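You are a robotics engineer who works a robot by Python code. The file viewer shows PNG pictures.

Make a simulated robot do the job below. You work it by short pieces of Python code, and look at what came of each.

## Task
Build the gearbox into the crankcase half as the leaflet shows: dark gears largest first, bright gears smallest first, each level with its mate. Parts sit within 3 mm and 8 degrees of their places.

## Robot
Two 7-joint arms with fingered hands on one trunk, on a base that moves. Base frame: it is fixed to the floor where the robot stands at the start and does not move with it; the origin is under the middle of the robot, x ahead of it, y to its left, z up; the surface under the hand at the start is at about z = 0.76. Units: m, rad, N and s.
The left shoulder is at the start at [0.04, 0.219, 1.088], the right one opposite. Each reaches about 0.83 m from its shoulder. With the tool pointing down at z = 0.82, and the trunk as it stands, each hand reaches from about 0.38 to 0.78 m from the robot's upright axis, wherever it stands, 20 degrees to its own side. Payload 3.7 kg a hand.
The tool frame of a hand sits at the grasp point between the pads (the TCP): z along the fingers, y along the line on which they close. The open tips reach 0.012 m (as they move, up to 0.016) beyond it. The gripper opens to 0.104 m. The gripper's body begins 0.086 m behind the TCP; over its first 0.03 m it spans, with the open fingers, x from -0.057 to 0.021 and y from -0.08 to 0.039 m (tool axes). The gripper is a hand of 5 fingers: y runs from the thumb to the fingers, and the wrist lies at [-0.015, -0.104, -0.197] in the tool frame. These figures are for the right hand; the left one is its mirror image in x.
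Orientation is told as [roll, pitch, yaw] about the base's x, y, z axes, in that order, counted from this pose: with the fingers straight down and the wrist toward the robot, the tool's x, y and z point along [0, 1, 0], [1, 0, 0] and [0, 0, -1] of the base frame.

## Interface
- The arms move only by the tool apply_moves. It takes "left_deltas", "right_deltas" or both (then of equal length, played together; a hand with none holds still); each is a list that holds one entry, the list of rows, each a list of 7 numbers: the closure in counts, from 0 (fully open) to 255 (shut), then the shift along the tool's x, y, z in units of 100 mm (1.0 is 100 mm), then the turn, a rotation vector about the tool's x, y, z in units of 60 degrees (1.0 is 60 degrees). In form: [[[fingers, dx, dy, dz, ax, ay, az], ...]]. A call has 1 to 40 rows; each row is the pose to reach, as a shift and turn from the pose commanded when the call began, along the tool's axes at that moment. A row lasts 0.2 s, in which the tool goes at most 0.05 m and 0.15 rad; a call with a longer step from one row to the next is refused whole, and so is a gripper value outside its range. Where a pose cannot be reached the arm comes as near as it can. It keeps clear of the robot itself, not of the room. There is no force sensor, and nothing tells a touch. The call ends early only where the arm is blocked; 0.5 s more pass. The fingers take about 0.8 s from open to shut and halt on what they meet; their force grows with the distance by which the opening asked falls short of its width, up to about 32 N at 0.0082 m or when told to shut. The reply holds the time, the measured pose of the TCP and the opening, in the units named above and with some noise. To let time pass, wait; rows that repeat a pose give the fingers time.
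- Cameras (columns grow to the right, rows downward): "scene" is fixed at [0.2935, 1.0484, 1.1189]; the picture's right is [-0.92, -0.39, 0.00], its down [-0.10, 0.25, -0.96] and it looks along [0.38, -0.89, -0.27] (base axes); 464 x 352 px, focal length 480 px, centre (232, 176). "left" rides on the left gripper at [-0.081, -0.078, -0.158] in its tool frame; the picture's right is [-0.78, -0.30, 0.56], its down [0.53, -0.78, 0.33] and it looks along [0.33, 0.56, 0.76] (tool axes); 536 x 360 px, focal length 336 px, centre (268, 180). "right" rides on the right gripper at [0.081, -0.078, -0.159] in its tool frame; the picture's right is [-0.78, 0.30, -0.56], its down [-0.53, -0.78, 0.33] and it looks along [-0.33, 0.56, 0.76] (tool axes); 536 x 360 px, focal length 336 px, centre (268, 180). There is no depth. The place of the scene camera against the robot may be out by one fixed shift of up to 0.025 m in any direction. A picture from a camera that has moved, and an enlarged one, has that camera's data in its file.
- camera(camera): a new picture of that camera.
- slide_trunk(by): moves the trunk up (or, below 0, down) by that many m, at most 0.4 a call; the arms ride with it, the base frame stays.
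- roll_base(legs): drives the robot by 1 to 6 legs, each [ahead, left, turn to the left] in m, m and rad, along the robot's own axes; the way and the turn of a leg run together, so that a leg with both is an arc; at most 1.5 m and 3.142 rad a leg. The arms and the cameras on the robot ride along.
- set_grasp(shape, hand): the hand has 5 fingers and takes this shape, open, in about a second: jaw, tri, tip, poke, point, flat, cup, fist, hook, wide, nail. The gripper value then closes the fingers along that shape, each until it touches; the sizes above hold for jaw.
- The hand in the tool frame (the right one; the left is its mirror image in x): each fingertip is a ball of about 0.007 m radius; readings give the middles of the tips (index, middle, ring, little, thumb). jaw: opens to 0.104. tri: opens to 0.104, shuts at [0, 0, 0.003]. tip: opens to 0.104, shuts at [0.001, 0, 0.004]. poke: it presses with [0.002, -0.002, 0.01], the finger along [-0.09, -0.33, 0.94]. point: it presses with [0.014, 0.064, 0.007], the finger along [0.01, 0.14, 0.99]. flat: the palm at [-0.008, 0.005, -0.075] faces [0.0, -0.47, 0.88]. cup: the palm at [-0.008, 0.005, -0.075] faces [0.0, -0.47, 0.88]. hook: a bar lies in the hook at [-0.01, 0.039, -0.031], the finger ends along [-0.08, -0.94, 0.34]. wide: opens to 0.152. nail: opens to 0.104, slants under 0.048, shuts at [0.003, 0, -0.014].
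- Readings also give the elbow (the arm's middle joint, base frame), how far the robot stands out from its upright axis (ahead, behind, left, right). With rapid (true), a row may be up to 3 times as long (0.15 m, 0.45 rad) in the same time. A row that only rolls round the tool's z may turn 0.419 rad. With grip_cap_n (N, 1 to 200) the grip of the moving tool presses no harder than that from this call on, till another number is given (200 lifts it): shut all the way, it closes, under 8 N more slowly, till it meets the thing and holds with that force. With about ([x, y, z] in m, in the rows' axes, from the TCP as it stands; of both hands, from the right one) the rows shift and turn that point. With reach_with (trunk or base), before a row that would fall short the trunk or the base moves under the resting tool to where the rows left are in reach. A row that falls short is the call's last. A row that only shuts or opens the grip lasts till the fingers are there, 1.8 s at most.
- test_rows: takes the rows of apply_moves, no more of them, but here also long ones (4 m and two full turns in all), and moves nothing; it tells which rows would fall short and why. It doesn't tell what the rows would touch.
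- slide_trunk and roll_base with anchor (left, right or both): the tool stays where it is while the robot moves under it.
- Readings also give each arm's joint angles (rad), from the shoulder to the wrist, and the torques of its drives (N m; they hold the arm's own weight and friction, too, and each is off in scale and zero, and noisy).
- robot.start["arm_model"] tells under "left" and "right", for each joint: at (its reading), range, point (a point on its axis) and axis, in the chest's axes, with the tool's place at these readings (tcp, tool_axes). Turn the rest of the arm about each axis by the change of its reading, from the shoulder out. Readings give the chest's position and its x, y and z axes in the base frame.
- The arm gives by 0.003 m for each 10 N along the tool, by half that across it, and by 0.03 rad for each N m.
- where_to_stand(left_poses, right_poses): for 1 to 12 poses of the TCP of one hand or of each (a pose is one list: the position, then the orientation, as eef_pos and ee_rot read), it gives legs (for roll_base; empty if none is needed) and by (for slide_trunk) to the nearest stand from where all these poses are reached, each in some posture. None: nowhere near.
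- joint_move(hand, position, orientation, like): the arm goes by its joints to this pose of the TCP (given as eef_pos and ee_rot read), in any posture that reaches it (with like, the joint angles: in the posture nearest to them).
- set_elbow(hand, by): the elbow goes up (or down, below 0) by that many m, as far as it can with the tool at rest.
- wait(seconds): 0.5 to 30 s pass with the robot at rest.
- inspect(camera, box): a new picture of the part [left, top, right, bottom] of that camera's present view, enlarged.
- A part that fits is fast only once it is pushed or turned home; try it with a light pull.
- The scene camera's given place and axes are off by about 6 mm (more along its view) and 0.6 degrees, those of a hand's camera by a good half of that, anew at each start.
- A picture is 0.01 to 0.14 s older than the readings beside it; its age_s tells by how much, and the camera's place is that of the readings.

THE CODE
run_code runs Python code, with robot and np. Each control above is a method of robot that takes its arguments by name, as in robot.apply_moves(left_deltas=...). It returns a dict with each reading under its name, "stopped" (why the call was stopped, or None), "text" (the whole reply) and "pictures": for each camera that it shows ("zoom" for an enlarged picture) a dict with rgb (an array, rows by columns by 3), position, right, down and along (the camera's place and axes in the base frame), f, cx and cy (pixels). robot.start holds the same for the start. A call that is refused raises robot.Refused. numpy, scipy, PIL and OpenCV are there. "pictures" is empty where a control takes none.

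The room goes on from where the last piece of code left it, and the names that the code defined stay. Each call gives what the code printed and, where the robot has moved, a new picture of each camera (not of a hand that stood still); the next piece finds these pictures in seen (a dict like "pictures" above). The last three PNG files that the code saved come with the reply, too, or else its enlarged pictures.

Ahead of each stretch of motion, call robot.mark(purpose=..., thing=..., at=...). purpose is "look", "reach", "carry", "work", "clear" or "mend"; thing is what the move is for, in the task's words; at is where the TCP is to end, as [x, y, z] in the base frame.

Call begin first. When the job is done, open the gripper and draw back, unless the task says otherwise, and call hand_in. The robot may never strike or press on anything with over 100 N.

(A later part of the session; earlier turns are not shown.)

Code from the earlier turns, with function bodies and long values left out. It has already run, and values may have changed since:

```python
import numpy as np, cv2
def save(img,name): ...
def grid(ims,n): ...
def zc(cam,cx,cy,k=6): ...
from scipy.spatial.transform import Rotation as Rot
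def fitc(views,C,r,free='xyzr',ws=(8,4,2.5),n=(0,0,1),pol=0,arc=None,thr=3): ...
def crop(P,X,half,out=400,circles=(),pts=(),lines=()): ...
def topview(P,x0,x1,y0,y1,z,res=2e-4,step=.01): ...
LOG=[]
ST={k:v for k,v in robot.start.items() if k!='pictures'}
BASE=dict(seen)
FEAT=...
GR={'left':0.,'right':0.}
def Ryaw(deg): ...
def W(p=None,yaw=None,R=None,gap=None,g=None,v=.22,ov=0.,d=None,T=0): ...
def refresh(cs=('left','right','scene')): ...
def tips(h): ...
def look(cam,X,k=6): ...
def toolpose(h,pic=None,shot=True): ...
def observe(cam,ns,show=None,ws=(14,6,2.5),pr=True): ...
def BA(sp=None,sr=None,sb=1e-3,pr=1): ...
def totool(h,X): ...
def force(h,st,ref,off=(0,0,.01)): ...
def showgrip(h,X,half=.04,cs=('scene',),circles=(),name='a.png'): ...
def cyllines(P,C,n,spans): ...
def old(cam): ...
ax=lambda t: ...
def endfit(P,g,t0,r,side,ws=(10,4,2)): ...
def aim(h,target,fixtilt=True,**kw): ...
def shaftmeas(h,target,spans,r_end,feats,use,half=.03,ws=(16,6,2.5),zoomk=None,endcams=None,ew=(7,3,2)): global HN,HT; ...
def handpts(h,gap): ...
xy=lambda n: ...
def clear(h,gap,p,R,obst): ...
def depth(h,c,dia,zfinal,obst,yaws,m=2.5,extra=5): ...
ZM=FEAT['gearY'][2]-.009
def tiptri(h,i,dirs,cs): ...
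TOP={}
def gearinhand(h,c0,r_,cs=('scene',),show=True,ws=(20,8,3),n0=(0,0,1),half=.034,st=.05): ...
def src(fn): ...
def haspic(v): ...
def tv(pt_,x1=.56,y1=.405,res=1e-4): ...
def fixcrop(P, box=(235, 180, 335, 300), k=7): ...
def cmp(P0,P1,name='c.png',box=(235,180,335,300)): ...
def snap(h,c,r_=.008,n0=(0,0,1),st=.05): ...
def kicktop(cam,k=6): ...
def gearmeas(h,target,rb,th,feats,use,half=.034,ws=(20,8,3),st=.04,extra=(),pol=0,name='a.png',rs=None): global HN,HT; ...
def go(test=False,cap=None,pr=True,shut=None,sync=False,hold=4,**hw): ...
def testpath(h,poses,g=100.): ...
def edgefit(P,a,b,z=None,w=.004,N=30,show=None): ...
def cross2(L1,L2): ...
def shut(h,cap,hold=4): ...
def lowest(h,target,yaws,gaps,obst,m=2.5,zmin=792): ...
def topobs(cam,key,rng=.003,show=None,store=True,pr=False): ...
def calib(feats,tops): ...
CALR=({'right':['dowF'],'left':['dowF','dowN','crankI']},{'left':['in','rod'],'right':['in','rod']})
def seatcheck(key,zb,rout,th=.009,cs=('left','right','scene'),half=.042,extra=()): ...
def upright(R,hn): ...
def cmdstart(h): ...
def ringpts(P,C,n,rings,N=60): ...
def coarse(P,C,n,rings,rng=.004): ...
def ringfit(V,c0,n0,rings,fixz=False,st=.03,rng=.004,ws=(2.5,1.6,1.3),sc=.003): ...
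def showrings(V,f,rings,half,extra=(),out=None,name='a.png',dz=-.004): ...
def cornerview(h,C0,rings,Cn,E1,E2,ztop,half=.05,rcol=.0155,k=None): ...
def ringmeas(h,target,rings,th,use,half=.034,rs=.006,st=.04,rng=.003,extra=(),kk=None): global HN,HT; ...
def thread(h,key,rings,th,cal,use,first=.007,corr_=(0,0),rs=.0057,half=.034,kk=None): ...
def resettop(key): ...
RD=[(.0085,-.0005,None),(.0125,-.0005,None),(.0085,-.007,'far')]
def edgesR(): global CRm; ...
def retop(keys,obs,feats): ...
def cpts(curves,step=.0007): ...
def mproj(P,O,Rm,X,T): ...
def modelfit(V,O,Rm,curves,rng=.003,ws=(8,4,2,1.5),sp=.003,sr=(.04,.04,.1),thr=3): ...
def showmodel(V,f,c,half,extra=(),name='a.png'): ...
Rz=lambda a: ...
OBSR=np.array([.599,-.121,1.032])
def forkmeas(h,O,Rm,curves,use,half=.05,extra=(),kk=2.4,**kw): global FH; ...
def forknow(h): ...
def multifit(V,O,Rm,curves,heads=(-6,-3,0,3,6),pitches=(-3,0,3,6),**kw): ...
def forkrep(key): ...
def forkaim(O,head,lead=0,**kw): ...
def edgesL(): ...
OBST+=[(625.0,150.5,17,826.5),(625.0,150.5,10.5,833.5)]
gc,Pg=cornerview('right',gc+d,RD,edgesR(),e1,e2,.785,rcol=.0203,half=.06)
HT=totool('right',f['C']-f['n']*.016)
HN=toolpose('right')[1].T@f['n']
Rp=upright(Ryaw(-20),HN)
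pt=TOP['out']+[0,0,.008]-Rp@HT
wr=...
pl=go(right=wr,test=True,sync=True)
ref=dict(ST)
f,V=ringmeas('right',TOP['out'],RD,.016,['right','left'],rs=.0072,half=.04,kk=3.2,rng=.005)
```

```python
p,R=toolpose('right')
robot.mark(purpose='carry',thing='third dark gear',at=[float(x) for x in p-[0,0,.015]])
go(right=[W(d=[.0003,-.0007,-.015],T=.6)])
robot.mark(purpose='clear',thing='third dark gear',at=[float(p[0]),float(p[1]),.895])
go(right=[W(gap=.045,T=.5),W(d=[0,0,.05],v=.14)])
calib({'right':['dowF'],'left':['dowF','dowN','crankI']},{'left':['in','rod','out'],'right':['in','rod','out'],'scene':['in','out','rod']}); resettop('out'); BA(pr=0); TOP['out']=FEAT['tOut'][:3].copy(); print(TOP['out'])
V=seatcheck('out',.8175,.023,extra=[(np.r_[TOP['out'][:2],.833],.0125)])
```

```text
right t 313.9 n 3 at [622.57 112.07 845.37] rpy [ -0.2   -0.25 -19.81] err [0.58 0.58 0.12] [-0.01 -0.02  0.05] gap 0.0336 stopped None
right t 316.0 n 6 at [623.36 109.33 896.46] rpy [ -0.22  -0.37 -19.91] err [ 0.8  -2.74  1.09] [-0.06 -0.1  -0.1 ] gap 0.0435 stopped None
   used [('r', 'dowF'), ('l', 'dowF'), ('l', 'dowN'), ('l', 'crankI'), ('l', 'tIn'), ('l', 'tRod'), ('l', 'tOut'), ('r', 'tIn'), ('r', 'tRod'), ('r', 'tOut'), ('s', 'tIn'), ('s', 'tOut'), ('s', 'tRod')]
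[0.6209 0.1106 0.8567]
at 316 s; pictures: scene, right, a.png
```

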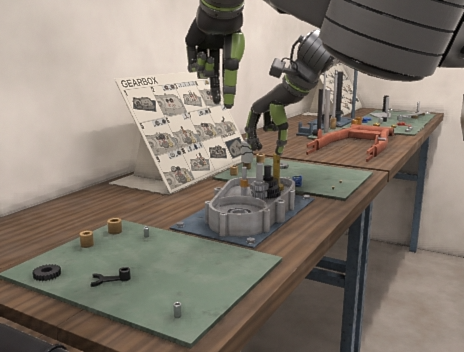

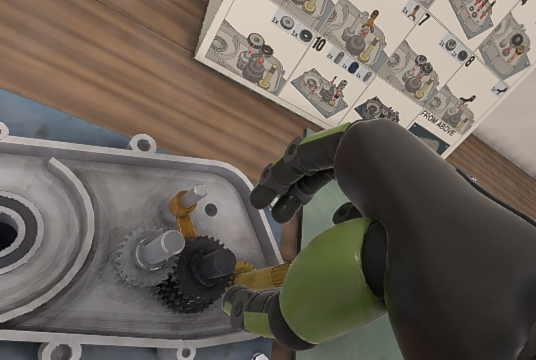

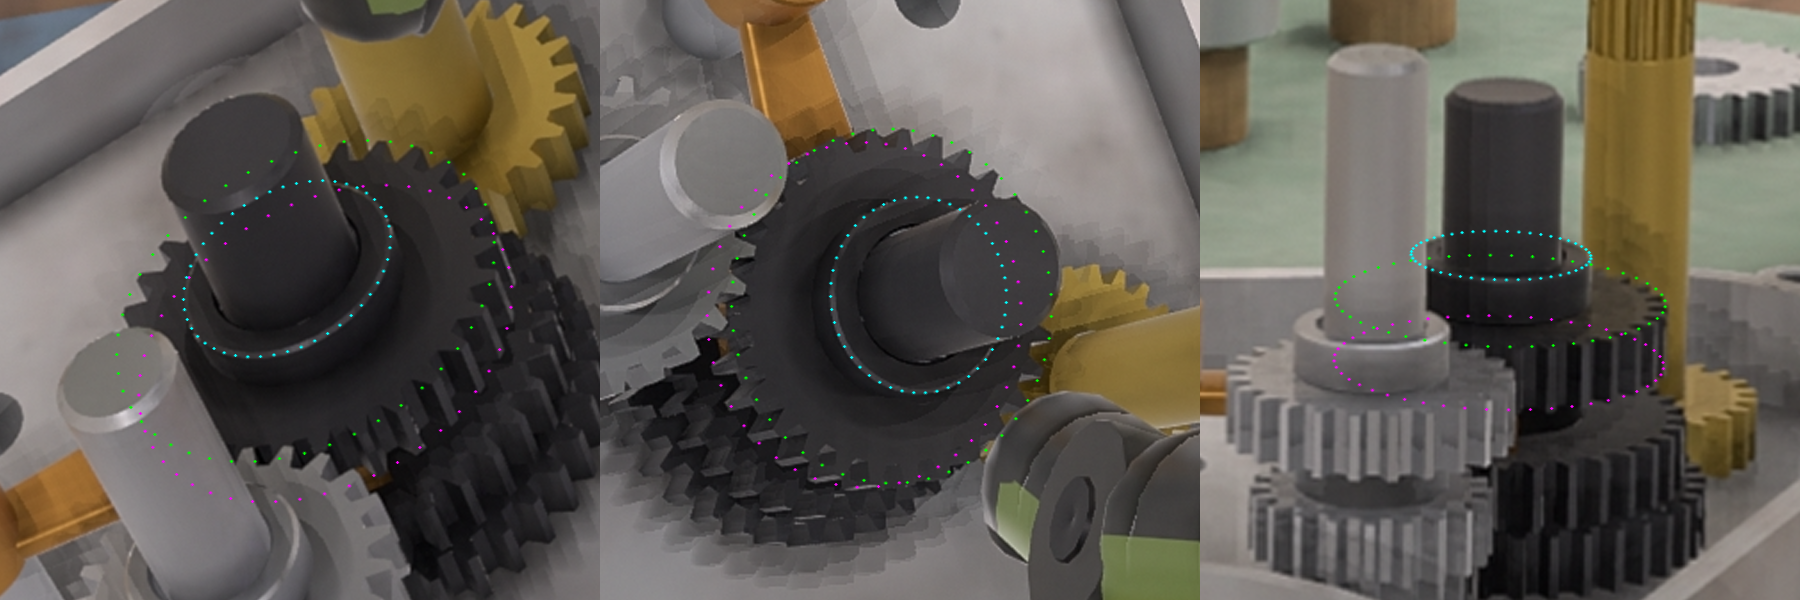

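```python
import inspect
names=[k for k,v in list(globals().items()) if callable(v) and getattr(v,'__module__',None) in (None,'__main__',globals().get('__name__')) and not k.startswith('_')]
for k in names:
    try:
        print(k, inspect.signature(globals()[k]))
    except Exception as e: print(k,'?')
print({k:np.round(np.array(v)*1000,1).tolist() for k,v in FEAT.items()})
print({k:np.round(np.array(v)*1000,1).tolist() for k,v in TOP.items()})
```

```text
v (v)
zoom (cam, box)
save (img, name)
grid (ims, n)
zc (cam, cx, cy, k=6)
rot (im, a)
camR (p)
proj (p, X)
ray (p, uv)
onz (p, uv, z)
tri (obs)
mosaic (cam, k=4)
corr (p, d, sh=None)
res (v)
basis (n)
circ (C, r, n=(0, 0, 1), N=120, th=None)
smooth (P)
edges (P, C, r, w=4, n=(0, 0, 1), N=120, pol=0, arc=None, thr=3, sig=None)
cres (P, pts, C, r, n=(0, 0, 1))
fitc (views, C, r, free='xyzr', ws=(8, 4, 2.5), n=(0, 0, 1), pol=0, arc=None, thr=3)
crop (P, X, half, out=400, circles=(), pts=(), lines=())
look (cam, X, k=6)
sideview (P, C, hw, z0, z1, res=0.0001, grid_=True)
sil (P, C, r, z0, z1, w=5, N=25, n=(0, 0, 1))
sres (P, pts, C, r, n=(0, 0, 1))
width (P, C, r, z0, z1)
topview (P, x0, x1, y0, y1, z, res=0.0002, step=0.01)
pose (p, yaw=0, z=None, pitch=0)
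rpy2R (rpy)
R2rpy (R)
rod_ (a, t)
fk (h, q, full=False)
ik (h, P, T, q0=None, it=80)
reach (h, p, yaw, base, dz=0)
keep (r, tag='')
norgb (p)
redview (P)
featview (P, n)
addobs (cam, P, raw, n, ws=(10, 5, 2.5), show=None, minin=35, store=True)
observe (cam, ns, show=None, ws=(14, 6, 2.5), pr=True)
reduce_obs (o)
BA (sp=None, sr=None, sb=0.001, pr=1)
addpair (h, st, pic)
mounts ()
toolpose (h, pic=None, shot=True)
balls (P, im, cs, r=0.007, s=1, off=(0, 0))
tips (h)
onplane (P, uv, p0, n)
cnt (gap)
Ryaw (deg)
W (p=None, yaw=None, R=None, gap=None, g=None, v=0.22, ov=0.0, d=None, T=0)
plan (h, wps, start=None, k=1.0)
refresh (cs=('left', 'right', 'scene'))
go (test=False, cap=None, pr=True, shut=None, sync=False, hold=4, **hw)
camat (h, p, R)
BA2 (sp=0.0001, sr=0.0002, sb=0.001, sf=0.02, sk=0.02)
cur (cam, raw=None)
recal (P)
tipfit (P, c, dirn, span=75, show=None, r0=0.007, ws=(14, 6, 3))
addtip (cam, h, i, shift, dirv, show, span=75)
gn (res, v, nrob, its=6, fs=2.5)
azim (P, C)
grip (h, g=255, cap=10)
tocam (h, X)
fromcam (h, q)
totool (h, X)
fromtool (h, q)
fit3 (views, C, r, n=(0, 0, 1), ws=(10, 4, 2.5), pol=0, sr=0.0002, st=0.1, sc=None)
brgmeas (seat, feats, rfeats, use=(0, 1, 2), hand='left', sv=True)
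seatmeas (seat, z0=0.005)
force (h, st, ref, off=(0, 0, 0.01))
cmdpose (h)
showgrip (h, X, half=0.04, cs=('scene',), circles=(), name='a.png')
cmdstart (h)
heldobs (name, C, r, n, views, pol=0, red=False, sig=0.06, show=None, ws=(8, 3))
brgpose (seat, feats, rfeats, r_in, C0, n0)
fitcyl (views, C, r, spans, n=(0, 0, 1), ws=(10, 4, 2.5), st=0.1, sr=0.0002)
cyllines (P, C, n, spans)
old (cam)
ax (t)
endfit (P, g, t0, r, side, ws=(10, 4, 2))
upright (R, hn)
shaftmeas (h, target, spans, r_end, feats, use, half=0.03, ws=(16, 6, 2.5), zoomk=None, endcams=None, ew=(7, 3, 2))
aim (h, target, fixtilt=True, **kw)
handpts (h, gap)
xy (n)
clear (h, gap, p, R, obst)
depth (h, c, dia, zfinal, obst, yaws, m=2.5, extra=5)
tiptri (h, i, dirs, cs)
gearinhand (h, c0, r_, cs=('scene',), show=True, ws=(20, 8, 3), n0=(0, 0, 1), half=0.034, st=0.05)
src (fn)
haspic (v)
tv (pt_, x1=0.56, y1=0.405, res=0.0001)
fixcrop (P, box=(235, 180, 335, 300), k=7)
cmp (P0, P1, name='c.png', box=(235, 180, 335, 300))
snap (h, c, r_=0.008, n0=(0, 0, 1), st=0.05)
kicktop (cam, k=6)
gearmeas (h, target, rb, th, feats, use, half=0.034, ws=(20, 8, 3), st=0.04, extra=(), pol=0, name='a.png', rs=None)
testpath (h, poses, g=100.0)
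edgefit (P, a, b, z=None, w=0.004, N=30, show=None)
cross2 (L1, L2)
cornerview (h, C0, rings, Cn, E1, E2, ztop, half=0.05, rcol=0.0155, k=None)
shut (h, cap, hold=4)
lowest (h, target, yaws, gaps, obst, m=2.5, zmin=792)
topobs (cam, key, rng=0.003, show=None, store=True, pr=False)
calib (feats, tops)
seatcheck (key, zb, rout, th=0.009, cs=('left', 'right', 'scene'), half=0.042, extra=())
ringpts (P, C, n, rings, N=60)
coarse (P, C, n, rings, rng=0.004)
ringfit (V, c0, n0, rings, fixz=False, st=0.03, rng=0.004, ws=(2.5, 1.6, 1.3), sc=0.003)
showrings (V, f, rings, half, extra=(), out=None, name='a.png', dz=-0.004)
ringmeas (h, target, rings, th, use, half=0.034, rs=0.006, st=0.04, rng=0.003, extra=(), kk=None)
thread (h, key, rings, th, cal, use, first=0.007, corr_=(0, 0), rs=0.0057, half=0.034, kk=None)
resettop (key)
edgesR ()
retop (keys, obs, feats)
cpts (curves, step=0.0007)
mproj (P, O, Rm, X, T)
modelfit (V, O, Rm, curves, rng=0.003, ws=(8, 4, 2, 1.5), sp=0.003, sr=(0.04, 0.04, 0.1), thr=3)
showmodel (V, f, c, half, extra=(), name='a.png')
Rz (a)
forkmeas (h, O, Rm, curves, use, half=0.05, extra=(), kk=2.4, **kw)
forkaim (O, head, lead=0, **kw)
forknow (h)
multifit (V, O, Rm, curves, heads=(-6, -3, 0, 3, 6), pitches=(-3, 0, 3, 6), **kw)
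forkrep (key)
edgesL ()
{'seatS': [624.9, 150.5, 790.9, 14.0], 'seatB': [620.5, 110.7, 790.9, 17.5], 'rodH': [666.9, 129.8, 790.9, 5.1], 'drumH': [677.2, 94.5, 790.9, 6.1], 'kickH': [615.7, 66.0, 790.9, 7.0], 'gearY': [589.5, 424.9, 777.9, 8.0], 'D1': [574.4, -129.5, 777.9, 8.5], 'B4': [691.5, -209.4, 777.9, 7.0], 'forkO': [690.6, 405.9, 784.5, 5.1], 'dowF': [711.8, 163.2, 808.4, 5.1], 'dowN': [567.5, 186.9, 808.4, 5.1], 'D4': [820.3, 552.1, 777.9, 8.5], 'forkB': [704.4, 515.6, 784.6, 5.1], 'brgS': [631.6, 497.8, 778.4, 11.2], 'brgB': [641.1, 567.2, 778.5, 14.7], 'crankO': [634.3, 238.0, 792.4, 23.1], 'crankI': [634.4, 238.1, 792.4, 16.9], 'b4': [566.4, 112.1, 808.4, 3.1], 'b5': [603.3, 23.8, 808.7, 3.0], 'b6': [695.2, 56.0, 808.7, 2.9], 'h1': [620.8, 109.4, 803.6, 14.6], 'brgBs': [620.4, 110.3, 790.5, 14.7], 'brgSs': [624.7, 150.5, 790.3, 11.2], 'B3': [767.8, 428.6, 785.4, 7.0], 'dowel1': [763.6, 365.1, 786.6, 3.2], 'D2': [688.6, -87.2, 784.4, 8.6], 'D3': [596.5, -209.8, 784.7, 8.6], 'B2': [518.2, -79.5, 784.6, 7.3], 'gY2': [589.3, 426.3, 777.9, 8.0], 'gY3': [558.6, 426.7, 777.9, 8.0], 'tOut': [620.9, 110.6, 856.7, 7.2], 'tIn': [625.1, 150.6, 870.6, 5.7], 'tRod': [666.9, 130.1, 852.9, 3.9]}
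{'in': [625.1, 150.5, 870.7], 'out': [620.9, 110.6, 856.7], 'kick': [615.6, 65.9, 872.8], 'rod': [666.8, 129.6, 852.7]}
at 316 s; pictures: none, as the robot has not moved
```

```python
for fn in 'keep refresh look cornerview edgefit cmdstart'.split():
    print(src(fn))
refresh()
save(grid([BASE[c]['rgb'] for c in ('left','right','scene')],3),'a.png')
fb=FEAT['forkB'][:3]
cF=fb+[.018,.014,-.008]
V=[look('left',cF,4),look('scene',cF,6)]
save(grid([crop(P,cF,.055,800) for P in V],2),'b.png')
save(topview(V[0],.67,.79,.48,.59,.7738,res=1.3e-4),'c.png')
```

```text
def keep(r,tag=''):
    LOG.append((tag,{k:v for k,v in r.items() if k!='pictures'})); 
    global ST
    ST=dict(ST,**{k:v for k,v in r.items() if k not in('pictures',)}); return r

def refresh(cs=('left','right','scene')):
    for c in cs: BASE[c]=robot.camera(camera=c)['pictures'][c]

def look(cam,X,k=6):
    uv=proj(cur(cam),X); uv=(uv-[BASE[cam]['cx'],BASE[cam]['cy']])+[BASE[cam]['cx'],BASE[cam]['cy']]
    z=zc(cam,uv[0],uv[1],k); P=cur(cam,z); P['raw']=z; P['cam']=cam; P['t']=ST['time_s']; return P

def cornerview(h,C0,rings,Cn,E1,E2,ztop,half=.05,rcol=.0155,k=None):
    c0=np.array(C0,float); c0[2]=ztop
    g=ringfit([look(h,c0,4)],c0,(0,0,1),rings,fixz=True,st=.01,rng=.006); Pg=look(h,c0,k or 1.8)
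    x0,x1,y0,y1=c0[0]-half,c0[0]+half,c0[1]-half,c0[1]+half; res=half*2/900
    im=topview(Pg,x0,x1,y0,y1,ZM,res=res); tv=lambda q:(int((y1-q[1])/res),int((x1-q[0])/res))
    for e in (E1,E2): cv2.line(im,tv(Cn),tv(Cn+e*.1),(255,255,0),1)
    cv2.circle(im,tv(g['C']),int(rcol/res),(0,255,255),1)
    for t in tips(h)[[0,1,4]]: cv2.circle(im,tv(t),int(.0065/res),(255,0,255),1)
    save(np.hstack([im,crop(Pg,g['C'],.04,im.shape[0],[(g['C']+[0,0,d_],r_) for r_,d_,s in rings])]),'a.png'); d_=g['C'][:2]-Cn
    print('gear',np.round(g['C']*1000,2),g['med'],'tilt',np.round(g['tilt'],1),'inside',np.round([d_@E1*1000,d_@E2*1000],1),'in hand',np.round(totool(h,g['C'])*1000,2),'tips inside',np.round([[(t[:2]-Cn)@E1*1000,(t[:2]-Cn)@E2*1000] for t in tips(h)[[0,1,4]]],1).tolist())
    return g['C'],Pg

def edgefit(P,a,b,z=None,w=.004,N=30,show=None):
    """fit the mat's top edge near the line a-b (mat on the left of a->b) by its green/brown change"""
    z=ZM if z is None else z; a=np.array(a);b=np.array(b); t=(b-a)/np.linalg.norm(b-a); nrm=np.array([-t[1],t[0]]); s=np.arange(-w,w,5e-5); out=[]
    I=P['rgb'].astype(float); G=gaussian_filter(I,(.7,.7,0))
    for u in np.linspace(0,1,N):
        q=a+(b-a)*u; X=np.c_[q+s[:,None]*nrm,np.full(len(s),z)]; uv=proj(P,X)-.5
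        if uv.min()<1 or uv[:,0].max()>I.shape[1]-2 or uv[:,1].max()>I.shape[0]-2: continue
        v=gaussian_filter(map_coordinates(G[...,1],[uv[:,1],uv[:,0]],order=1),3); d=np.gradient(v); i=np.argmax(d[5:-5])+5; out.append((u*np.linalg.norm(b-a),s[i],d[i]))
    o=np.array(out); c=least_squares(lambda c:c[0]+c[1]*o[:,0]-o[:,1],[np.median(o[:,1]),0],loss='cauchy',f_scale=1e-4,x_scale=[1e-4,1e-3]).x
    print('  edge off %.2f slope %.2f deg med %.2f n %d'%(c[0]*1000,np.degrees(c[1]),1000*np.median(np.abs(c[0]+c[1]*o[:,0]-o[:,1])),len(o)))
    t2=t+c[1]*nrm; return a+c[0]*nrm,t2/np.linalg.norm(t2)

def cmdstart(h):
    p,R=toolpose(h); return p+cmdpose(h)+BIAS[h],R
at 316 s; pictures: a.png, b.png, c.png
```

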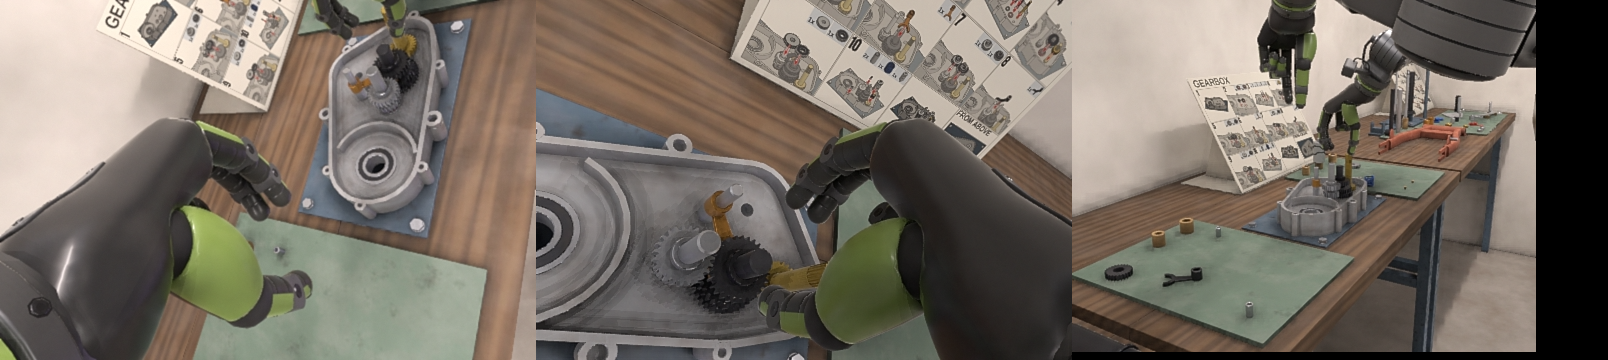

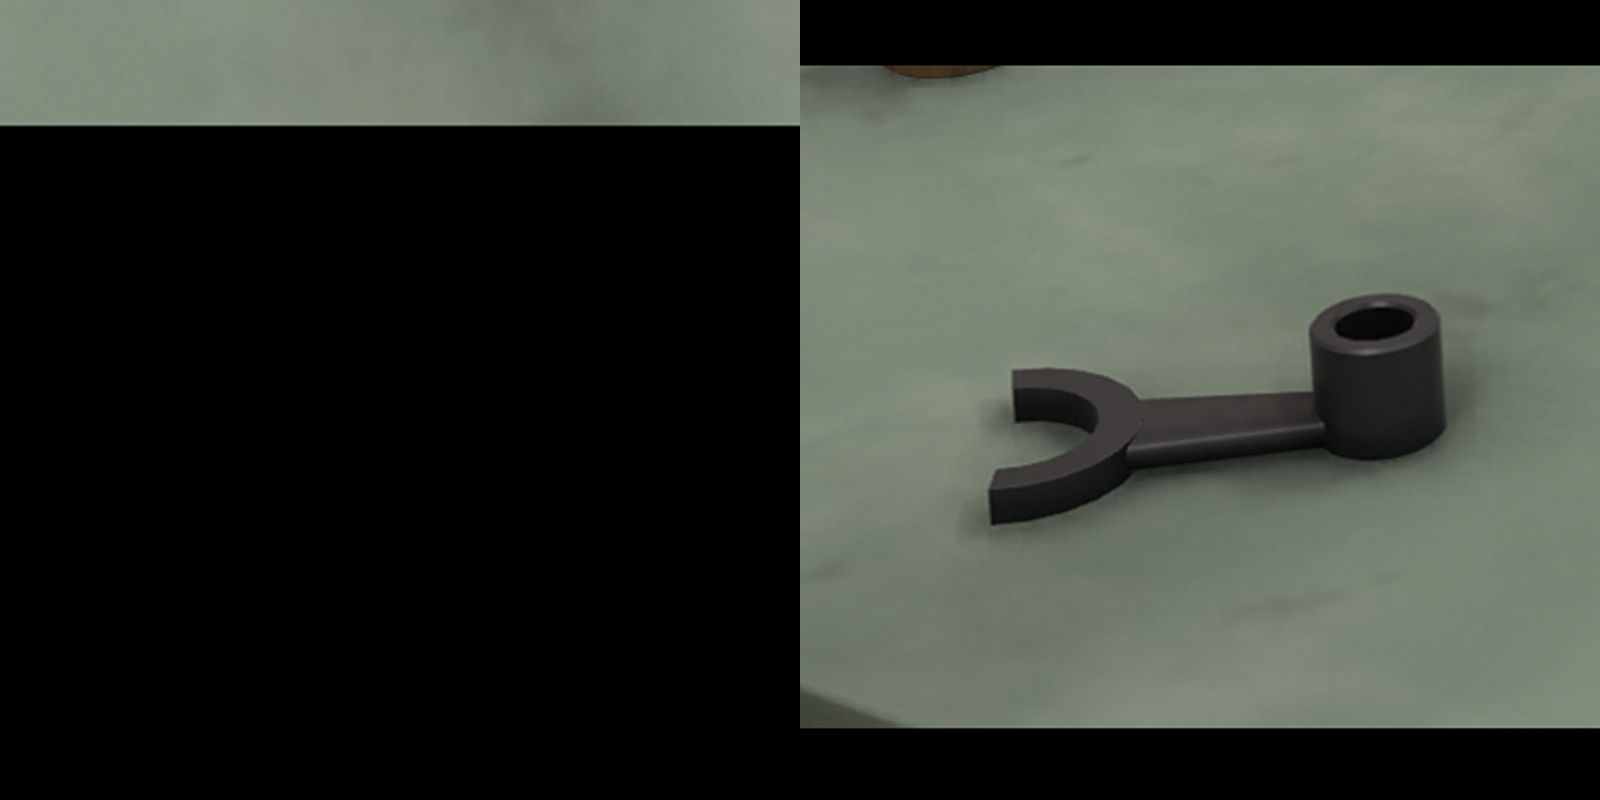

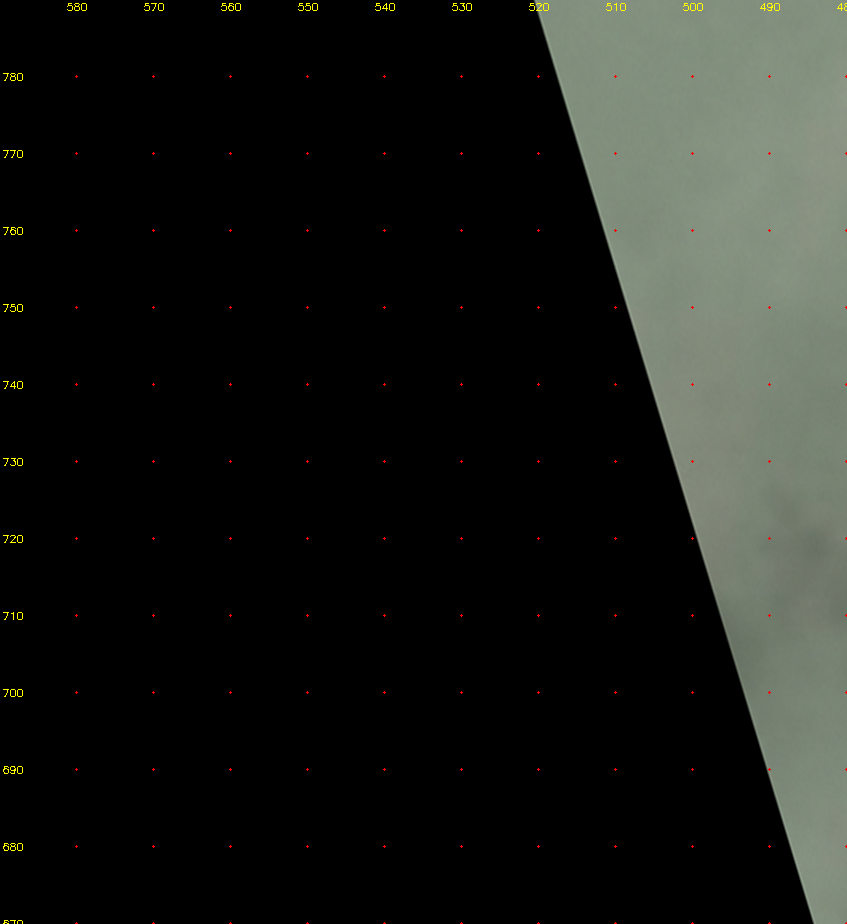

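```python
Ps=V[1]
save(topview(Ps,.685,.765,.495,.575,.7738,res=1e-4),'c.png')
z1=zc('right',255,55,4); z2=zc('right',335,85,4); z3=zc('right',460,70,4); z4=zc('right',400,115,4)
save(grid([cv2.resize(z['rgb'],None,fx=1.7,fy=1.7,interpolation=cv2.INTER_CUBIC) for z in (z1,z2,z3,z4)],2),'b.png')
```

```text
at 316 s; pictures: c.png, b.png
```

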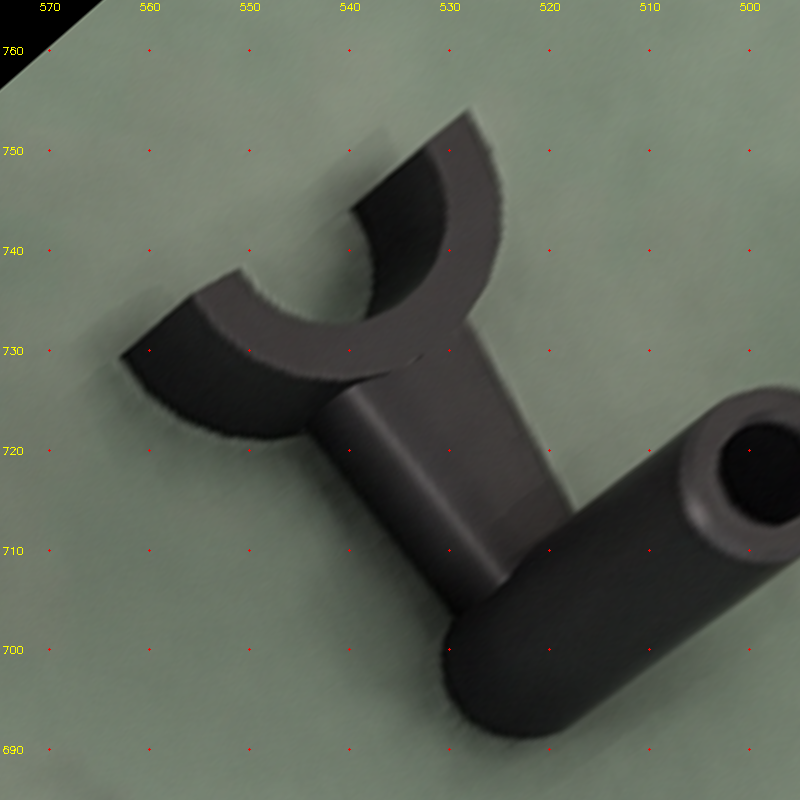

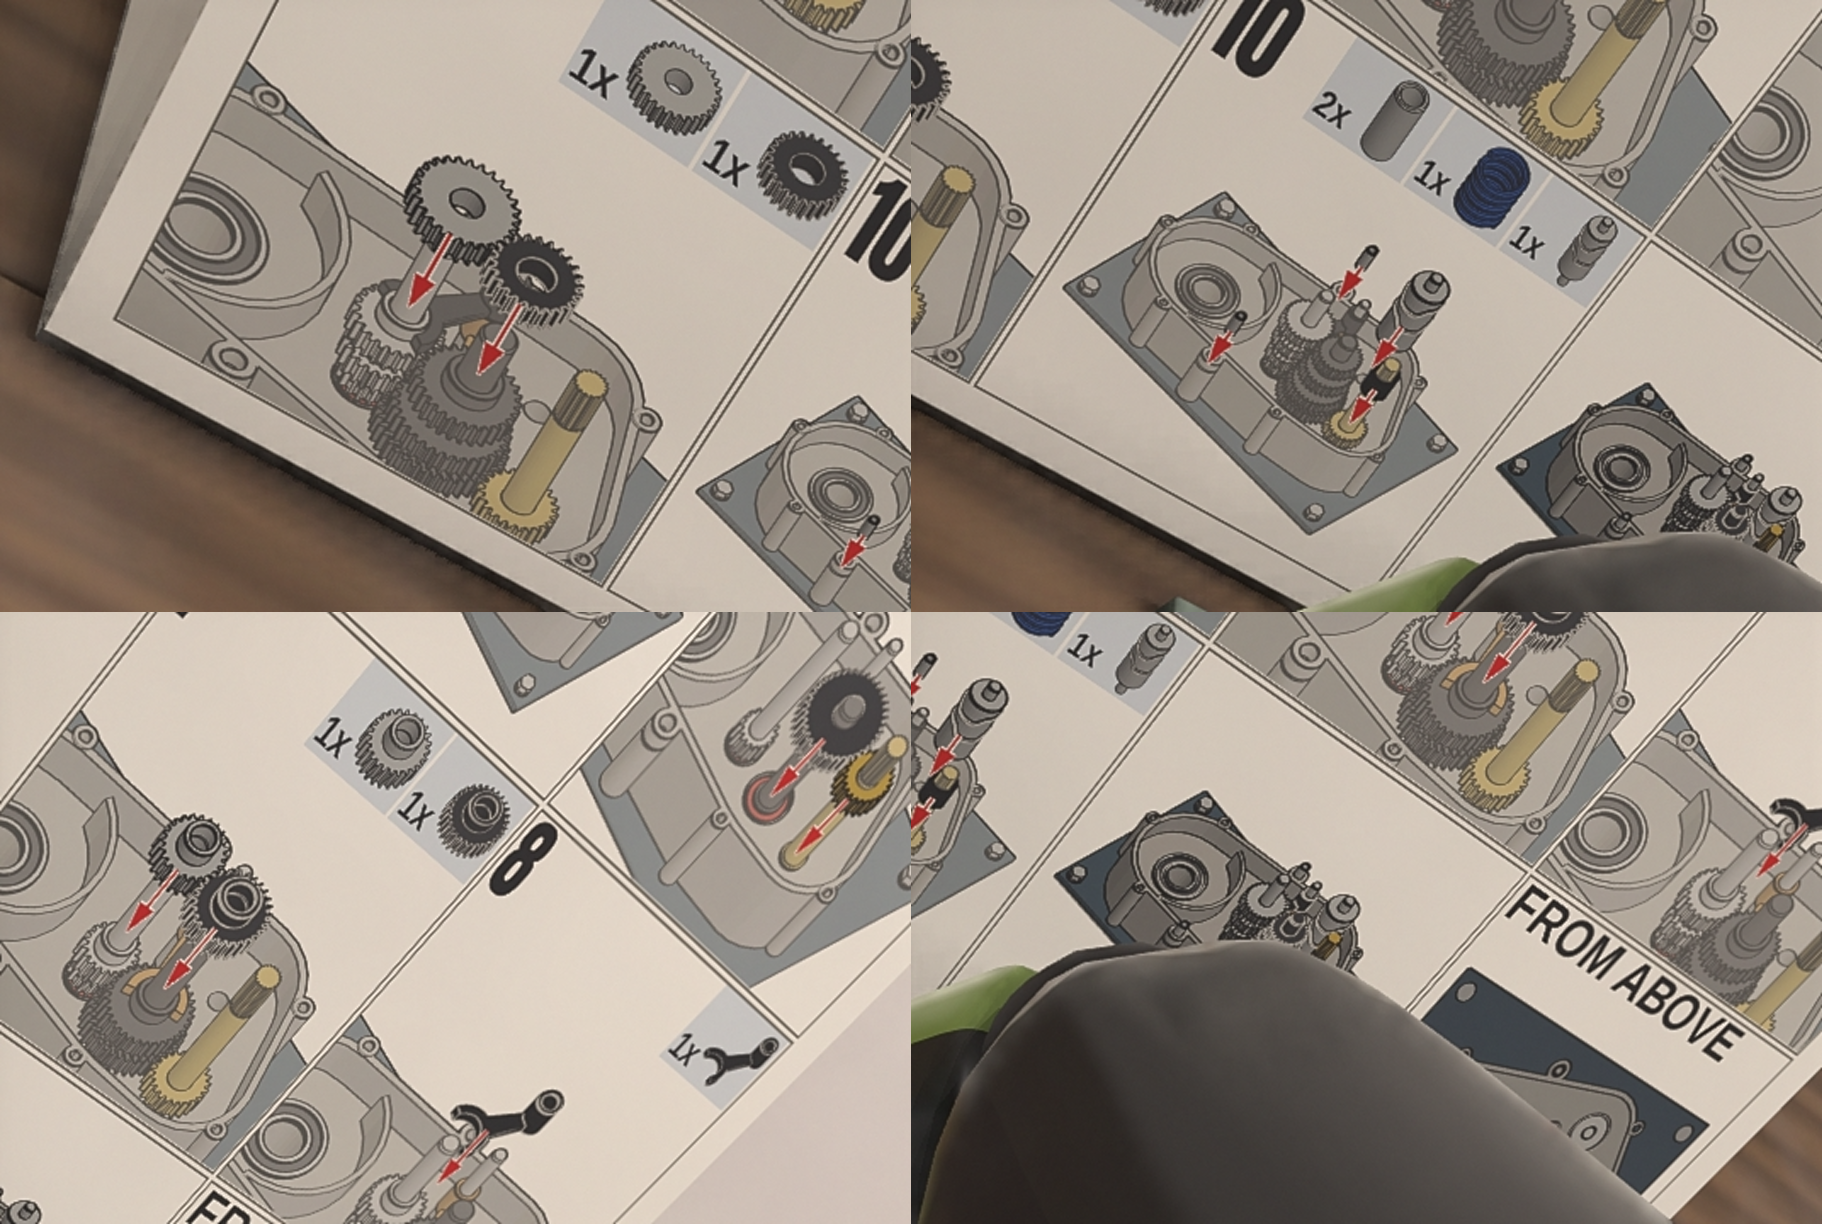

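```python
for r0,lab in ((.0107,'in'),(.0163,'out')):
    f=fitc([Ps],[.7433,.5407,ZM+.00475],r0,free='xyr',ws=(6,3,2),arc=(33+100,33+260) if lab=='in' else (33+100,33+150))
    print(lab,np.round(f['C']*1000,2),round(f['r']*1000,2),f['med'],f['inl'])
f=fitc([Ps],FEAT['forkB'][:3],.0051,free='xyr',ws=(6,3,2)); print(np.round(f['C']*1000,2),round(f['r']*1000,2),f['med'],f['inl'])
LB=np.linalg.norm(TOP['in'][:2]-TOP['rod'][:2]); print(LB, np.degrees(np.arctan2(*(TOP['in']-TOP['rod'])[[1,0]])))
FKB=[((0,0,.0154),.0051,None),((0,0,.0153),.0084,None),((.0467,0,.00475),.011,(90,270)),((.0467,0,.00475),.01665,(90,152)),((.0467,0,.00475),.01665,(208,270))]
O0=np.r_[FEAT['forkB'][:2],ZM]
fB=modelfit([Ps],O0,Rz(33),FKB,sp=.001,sr=(.001,.001,.1)); print(np.round(fB['O']*1000,2),fB['head'],fB['med'])
showmodel([Ps],fB,O0+[.018,.012,.005],.04)
for y in (-55,-70,-85,-95):
    print('pick',y,end=' '); testpath('left',[([.70,.50,.86],Ryaw(y)),([.7044,.5156,.781],Ryaw(y))])
for y in (20,33,45,55,63):
    print('place',y,end=' '); testpath('left',[([.70,.50,.86],Ryaw(-70)),([.68,.3,.92],Ryaw(-10)),([.667,.13,.90],Ryaw(y)),([.667,.13,.838],Ryaw(y))])
```

```text
in [743.68 541.6  773.88] 11.14 0.10428043451129598 [114]
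out [743.95 541.26 773.88] 17.1 0.10599779153668015 [120]
[704.47 515.61 784.56] 5.01 0.2165049636091527 [120]
0.04665918054770949 153.31674865306925
[703.87 516.49 769.71] 33.75408975770623 [(215, 0.13)]
pick -55 every row is in reach
left 
pick -70 every row is in reach
left 
pick -85 every row is in reach
left 
pick -95 every row is in reach
left 
place 20 left hand would fall short: row 3, 4 (row 3: the arm would meet the other arm; short by 0.061 m and 0.192 rad; the last pose is in reach with the trunk moved by -0.15 m; with reach_with the robot looks for a place from which the rows are in reach)
left 
place 33 left hand would fall short: row 3, 4 (row 3: the arm would meet the other arm; short by 0.073 m and 0.314 rad; the last pose is in reach with the trunk moved by -0.15 m; with reach_with the robot looks for a place from which the rows are in reach)
left 
place 45 left hand would fall short: row 3, 4 (row 3: the arm would meet the other arm; short by 0.08 m and 0.454 rad; the last pose is in reach with the trunk moved by -0.15 m; with reach_with the robot looks for a place from which the rows are in reach)
left 
place 55 left hand would fall short: row 3, 4 (row 3: the arm would meet the other arm; short by 0.083 m and 0.541 rad; the last pose is in reach with the trunk moved by -0.1 m; with reach_with the robot looks for a place from which the rows are in reach)
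left 
place 63 left hand would fall short: row 3, 4 (row 3: the arm would meet the other arm; short by 0.087 m and 0.646 rad; the last pose is in reach with the trunk moved by -0.1 m; with reach_with the robot looks for a place from which the rows are in reach)
left
at 316 s; pictures: scene, a.png
```

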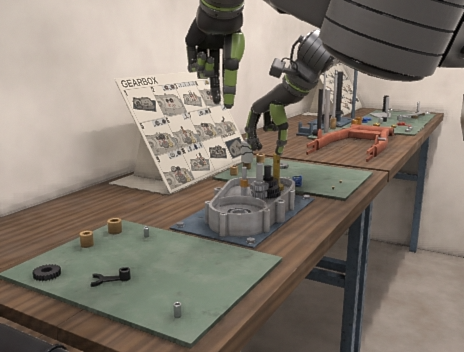

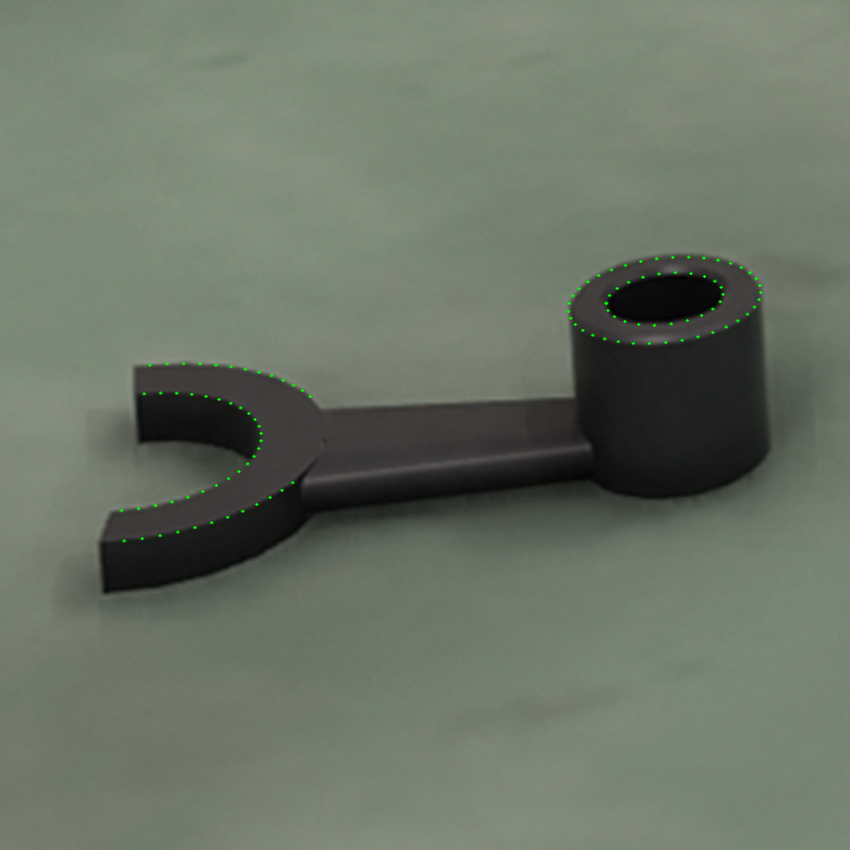

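```python
def testboth(L,Rr,g=100.):
    kw={}
    n=max(len(L),len(Rr))
    for h,poses in (('left',L),('right',Rr)):
        poses=list(poses)+[poses[-1]]*(n-len(poses))
        p0,Rs=cmdstart(h); kw[h+'_deltas']=[[[float(x) for x in [g,*(Rs.T@(np.array(p)-p0)/.1),*(Rot.from_matrix(Rs.T@R).as_rotvec()/np.radians(60))]] for p,R in poses]]
    print(robot.test_rows(**kw)['text'].split('\n')[0])
for y in (20,33,45,55,63):
    print('place',y,end=' '); testboth([([.70,.50,.86],Ryaw(-70)),([.68,.3,.92],Ryaw(-10)),([.667,.13,.90],Ryaw(y)),([.667,.13,.838],Ryaw(y))],[(OBSR,Ryaw(52))])
print(robot.start['arm_model']['left'])
print(ST['left_joint angles'],ST['right_joint angles'])
```

```text
place 20 every row is in reach
place 33 every row is in reach
place 45 every row is in reach
place 55 every row is in reach
place 63 every row is in reach
{'at': [1.0102, 1.07896, -0.27402, 1.91864, 1.17269, -1.83731, 0.45117], 'range': [[-1.15192, 2.96706], [-0.40143, 2.56563], [-2.56563, 2.56563], [0.03491, 2.51327], [-2.86234, 2.86234], [-2.00713, 2.00713], [-3.00197, 3.00197]], 'point': [[0.0386, 0.1492, 0.0008], [0.0386, 0.2177, 0.0009], [0.0767, 0.3016, -0.0228], [0.1798, 0.4948, -0.0644], [0.2422, 0.471, 0.0043], [0.3485, 0.3871, 0.1502], [0.3817, 0.3872, 0.1064]], 'axis': [[0.0, -1.0, -0.0013], [0.5306, -0.0011, 0.8476], [-0.4002, -0.8818, 0.2494], [0.5757, -0.4537, -0.6802], [-0.5339, 0.4216, -0.733], [-0.3476, -0.8996, -0.2642], [-0.603, -0.0013, 0.7977]], 'slides': [False, False, False, False, False, False, False], 'tcp': [0.4533, 0.3724, -0.0469], 'tool_axes': [[-0.0002, 1.0, 0.0015], [1.0, 0.0002, 0.0015], [0.0015, 0.0015, -1.0]]}
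[1.667, 1.176, -1.316, 1.925, 1.845, -1.243, -0.18] [1.538, 0.36, -1.616, 1.951, 0.906, -1.759, 1.892]
at 316 s; pictures: scene
```

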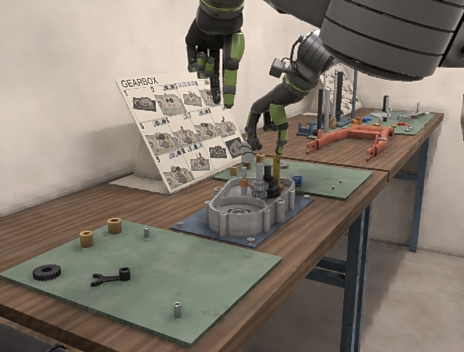

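```python
OBST=OBST+[(620.9,110.6,20.5,826.5),(620.9,110.6,12.5,833.5)]
OB2=[o for o in OBST if not (abs(o[0]-666.8)<1 and abs(o[1]-130)<1)]
print(np.round(FH[0]*1000,2),np.round(FH[1],3))
for psi in (86,90,100,105,110,115,120,125):
    y=153.3-psi
    print(psi,round(y),[[round(clear('left',g_,np.array([666.8,129.8,z]),Ryaw(y),OB2),1) for g_ in (15,26)] for z in (838.5,841,844,848)])
# the earlier fork grip
for tag,r in LOG:
    if 'left_fingertips' in r and 0.010<r.get('left_finger_gap',0)<0.030 and r['time_s']>200:
        print(tag,r['time_s'],r['left_finger_gap'],(np.array(r['left_fingertips'])*1000).round(1).tolist())
```

```text
[14.94 -1.25 78.64] [[-0.983 -0.088 -0.159]
 [-0.094  0.995  0.027]
 [ 0.156  0.041 -0.987]]
86 67 [[np.float64(-1.6), np.float64(-1.6)], [np.float64(0.6), np.float64(0.6)], [np.float64(3.5), np.float64(3.5)], [np.float64(7.4), np.float64(7.4)]]
90 63 [[np.float64(-2.1), np.float64(-2.1)], [np.float64(0.3), np.float64(0.3)], [np.float64(3.3), np.float64(3.3)], [np.float64(7.2), np.float64(7.2)]]
100 53 [[np.float64(-1.5), np.float64(-1.5)], [np.float64(0.7), np.float64(0.7)], [np.float64(3.6), np.float64(3.6)], [np.float64(7.5), np.float64(7.5)]]
105 48 [[np.float64(-0.1), np.float64(-0.1)], [np.float64(1.8), np.float64(1.8)], [np.float64(4.4), np.float64(4.4)], [np.float64(8.1), np.float64(8.1)]]
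110 43 [[np.float64(2.1), np.float64(2.1)], [np.float64(3.7), np.float64(3.7)], [np.float64(5.9), np.float64(5.9)], [np.float64(9.3), np.float64(9.3)]]
115 38 [[np.float64(4.8), np.float64(4.8)], [np.float64(6.1), np.float64(6.1)], [np.float64(8.0), np.float64(8.0)], [np.float64(11.0), np.float64(10.0)]]
120 33 [[np.float64(7.7), np.float64(4.3)], [np.float64(8.8), np.float64(6.2)], [np.float64(10.5), np.float64(8.0)], [np.float64(12.5), np.float64(9.1)]]
125 28 [[np.float64(8.3), np.float64(4.0)], [np.float64(9.8), np.float64(5.9)], [np.float64(11.3), np.float64(7.4)], [np.float64(12.5), np.float64(8.5)]]
move 259.6 0.0108 [[-8.9, 9.9, 3.9], [8.9, 11.9, 4.2], [25.1, -4.9, -63.2], [36.3, -5.8, -67.5], [0.0, -14.0, 3.9]]
move 268.7 0.027 [[-9.0, 20.1, 4.1], [9.0, 20.2, 4.1], [25.2, -7.2, -56.0], [37.0, -7.9, -62.0], [1.5, -20.7, 2.8]]
move 274.2 0.0291 [[-7.8, 19.6, 4.7], [9.9, 20.8, 4.1], [24.1, -6.3, -58.3], [35.6, -8.0, -64.2], [0.0, -23.5, 3.5]]
grip 281.4 0.0291 [[-9.1, 21.6, 4.6], [8.9, 21.0, 3.9], [24.4, -4.1, -65.9], [37.3, -5.0, -71.0], [0.4, -22.5, 3.0]]
move 286.4 0.0274 [[-9.7, 19.9, 3.7], [9.2, 21.0, 3.7], [24.4, -4.1, -65.9], [37.3, -5.0, -71.0], [-1.0, -22.4, 2.4]]
move 287.4 0.0277 [[-9.7, 19.9, 3.7], [9.2, 21.0, 3.7], [24.4, -4.1, -65.9], [37.3, -5.0, -71.0], [-0.4, -22.3, 3.6]]
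move 288.4 0.0272 [[-9.7, 19.9, 3.7], [9.2, 21.0, 3.7], [24.4, -4.1, -65.9], [37.3, -5.0, -71.0], [1.6, -22.4, 3.2]]
move 289.8 0.0272 [[-9.7, 19.9, 3.7], [9.2, 21.0, 3.7], [24.4, -4.1, -65.9], [37.3, -5.0, -71.0], [1.6, -22.4, 3.2]]
at 316 s; pictures: none, as the robot has not moved
```

```python
for tag,r in LOG:
    if 'left_fingertips' in r and 236<r['time_s']<263:
        print(tag,r['time_s'],r['left_finger_gap'],np.round(np.array(r['left_eef_pos'])*1000,1),np.round(np.degrees(r['left_ee_rot']),1),(np.array(r['left_fingertips'])[[0,1,4]]*1000).round(1).tolist())
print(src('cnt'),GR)
```

```text
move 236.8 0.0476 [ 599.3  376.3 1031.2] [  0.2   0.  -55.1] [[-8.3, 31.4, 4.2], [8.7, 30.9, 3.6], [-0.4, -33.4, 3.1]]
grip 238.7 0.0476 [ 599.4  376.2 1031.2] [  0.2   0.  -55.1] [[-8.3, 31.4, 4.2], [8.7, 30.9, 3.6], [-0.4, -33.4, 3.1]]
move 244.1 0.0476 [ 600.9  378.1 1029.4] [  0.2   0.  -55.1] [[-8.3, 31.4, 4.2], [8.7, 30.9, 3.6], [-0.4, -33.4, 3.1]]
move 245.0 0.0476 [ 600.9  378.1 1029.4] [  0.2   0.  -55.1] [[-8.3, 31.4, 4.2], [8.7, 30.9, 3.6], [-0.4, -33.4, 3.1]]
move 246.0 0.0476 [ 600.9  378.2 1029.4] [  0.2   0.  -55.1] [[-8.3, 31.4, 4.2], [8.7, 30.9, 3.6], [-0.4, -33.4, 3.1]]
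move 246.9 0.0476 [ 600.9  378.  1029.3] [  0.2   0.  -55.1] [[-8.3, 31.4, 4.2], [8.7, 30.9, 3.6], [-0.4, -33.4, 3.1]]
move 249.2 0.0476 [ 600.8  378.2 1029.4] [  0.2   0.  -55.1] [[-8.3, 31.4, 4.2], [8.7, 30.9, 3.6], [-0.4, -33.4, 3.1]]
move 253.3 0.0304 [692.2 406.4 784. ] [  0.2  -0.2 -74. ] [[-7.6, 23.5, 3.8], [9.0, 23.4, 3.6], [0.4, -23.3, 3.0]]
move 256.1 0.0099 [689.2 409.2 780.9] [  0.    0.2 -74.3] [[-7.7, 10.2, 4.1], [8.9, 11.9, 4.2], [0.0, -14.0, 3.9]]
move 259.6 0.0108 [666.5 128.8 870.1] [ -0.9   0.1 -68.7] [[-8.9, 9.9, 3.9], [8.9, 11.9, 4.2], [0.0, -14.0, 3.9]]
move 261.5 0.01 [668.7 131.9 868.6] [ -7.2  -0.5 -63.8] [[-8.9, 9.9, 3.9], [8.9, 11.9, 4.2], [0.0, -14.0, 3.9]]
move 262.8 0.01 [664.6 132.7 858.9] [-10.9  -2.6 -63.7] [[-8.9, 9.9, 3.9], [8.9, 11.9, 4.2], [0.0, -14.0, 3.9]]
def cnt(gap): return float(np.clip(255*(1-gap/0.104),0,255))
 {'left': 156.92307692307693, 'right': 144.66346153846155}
at 316 s; pictures: none, as the robot has not moved
```

```python
hub=np.r_[FEAT['forkB'][:2],.784]
robot.mark(purpose='reach',thing='black shift fork',at=[float(x) for x in hub])
wl=[W([hub[0]-.004,hub[1]-.006,.845],yaw=-83.5,gap=.031),W(hub,ov=.45,v=.12)]
wr=[W(d=[0,-.01,.05]),W(OBSR,yaw=52,ov=.6)]
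go(left=wl,right=wr,sync=True,test=True)
r=go(left=wl,right=wr,sync=True)
refresh()
O0=np.r_[FEAT['forkB'][:2],ZM]
Pl=look('left',O0+[.012,.008,.008],2.2); Ps=look('scene',O0+[.012,.008,.008],6)
fB=modelfit([Pl],O0,Rz(33.5),FKB,sp=.003,sr=(.002,.002,.1)); print(np.round(fB['O']*1000,2),fB['head'],fB['med'],'in hand',np.round(totool('left',fB['O'])*1000,2))
showmodel([Pl,Ps],fB,O0+[.012,.008,.008],.045,extra=[(t,.007) for t in tips('left')[[0,1,4]]])
```

```text
16 rows every row is in reach
left t 319.7 n 16 at [704.49 514.69 783.67] rpy [  0.28  -0.1  -83.59] err [ 0.04 -0.89 -0.33] [-0.07 -0.29 -0.09] gap 0.0301 stopped None
right t 319.7 n 16 at [ 595.95 -118.25 1033.28] rpy [ 0.23  0.02 51.91] err [-3.05  2.75  1.28] [ 0.12  0.19 -0.09] gap 0.0435 stopped None
[703.07 515.58 769.97] 36.442826222028636 [(129, 0.28)] in hand [-1.37 -1.07 13.69]
at 320 s; pictures: scene, right, left, a.png
```

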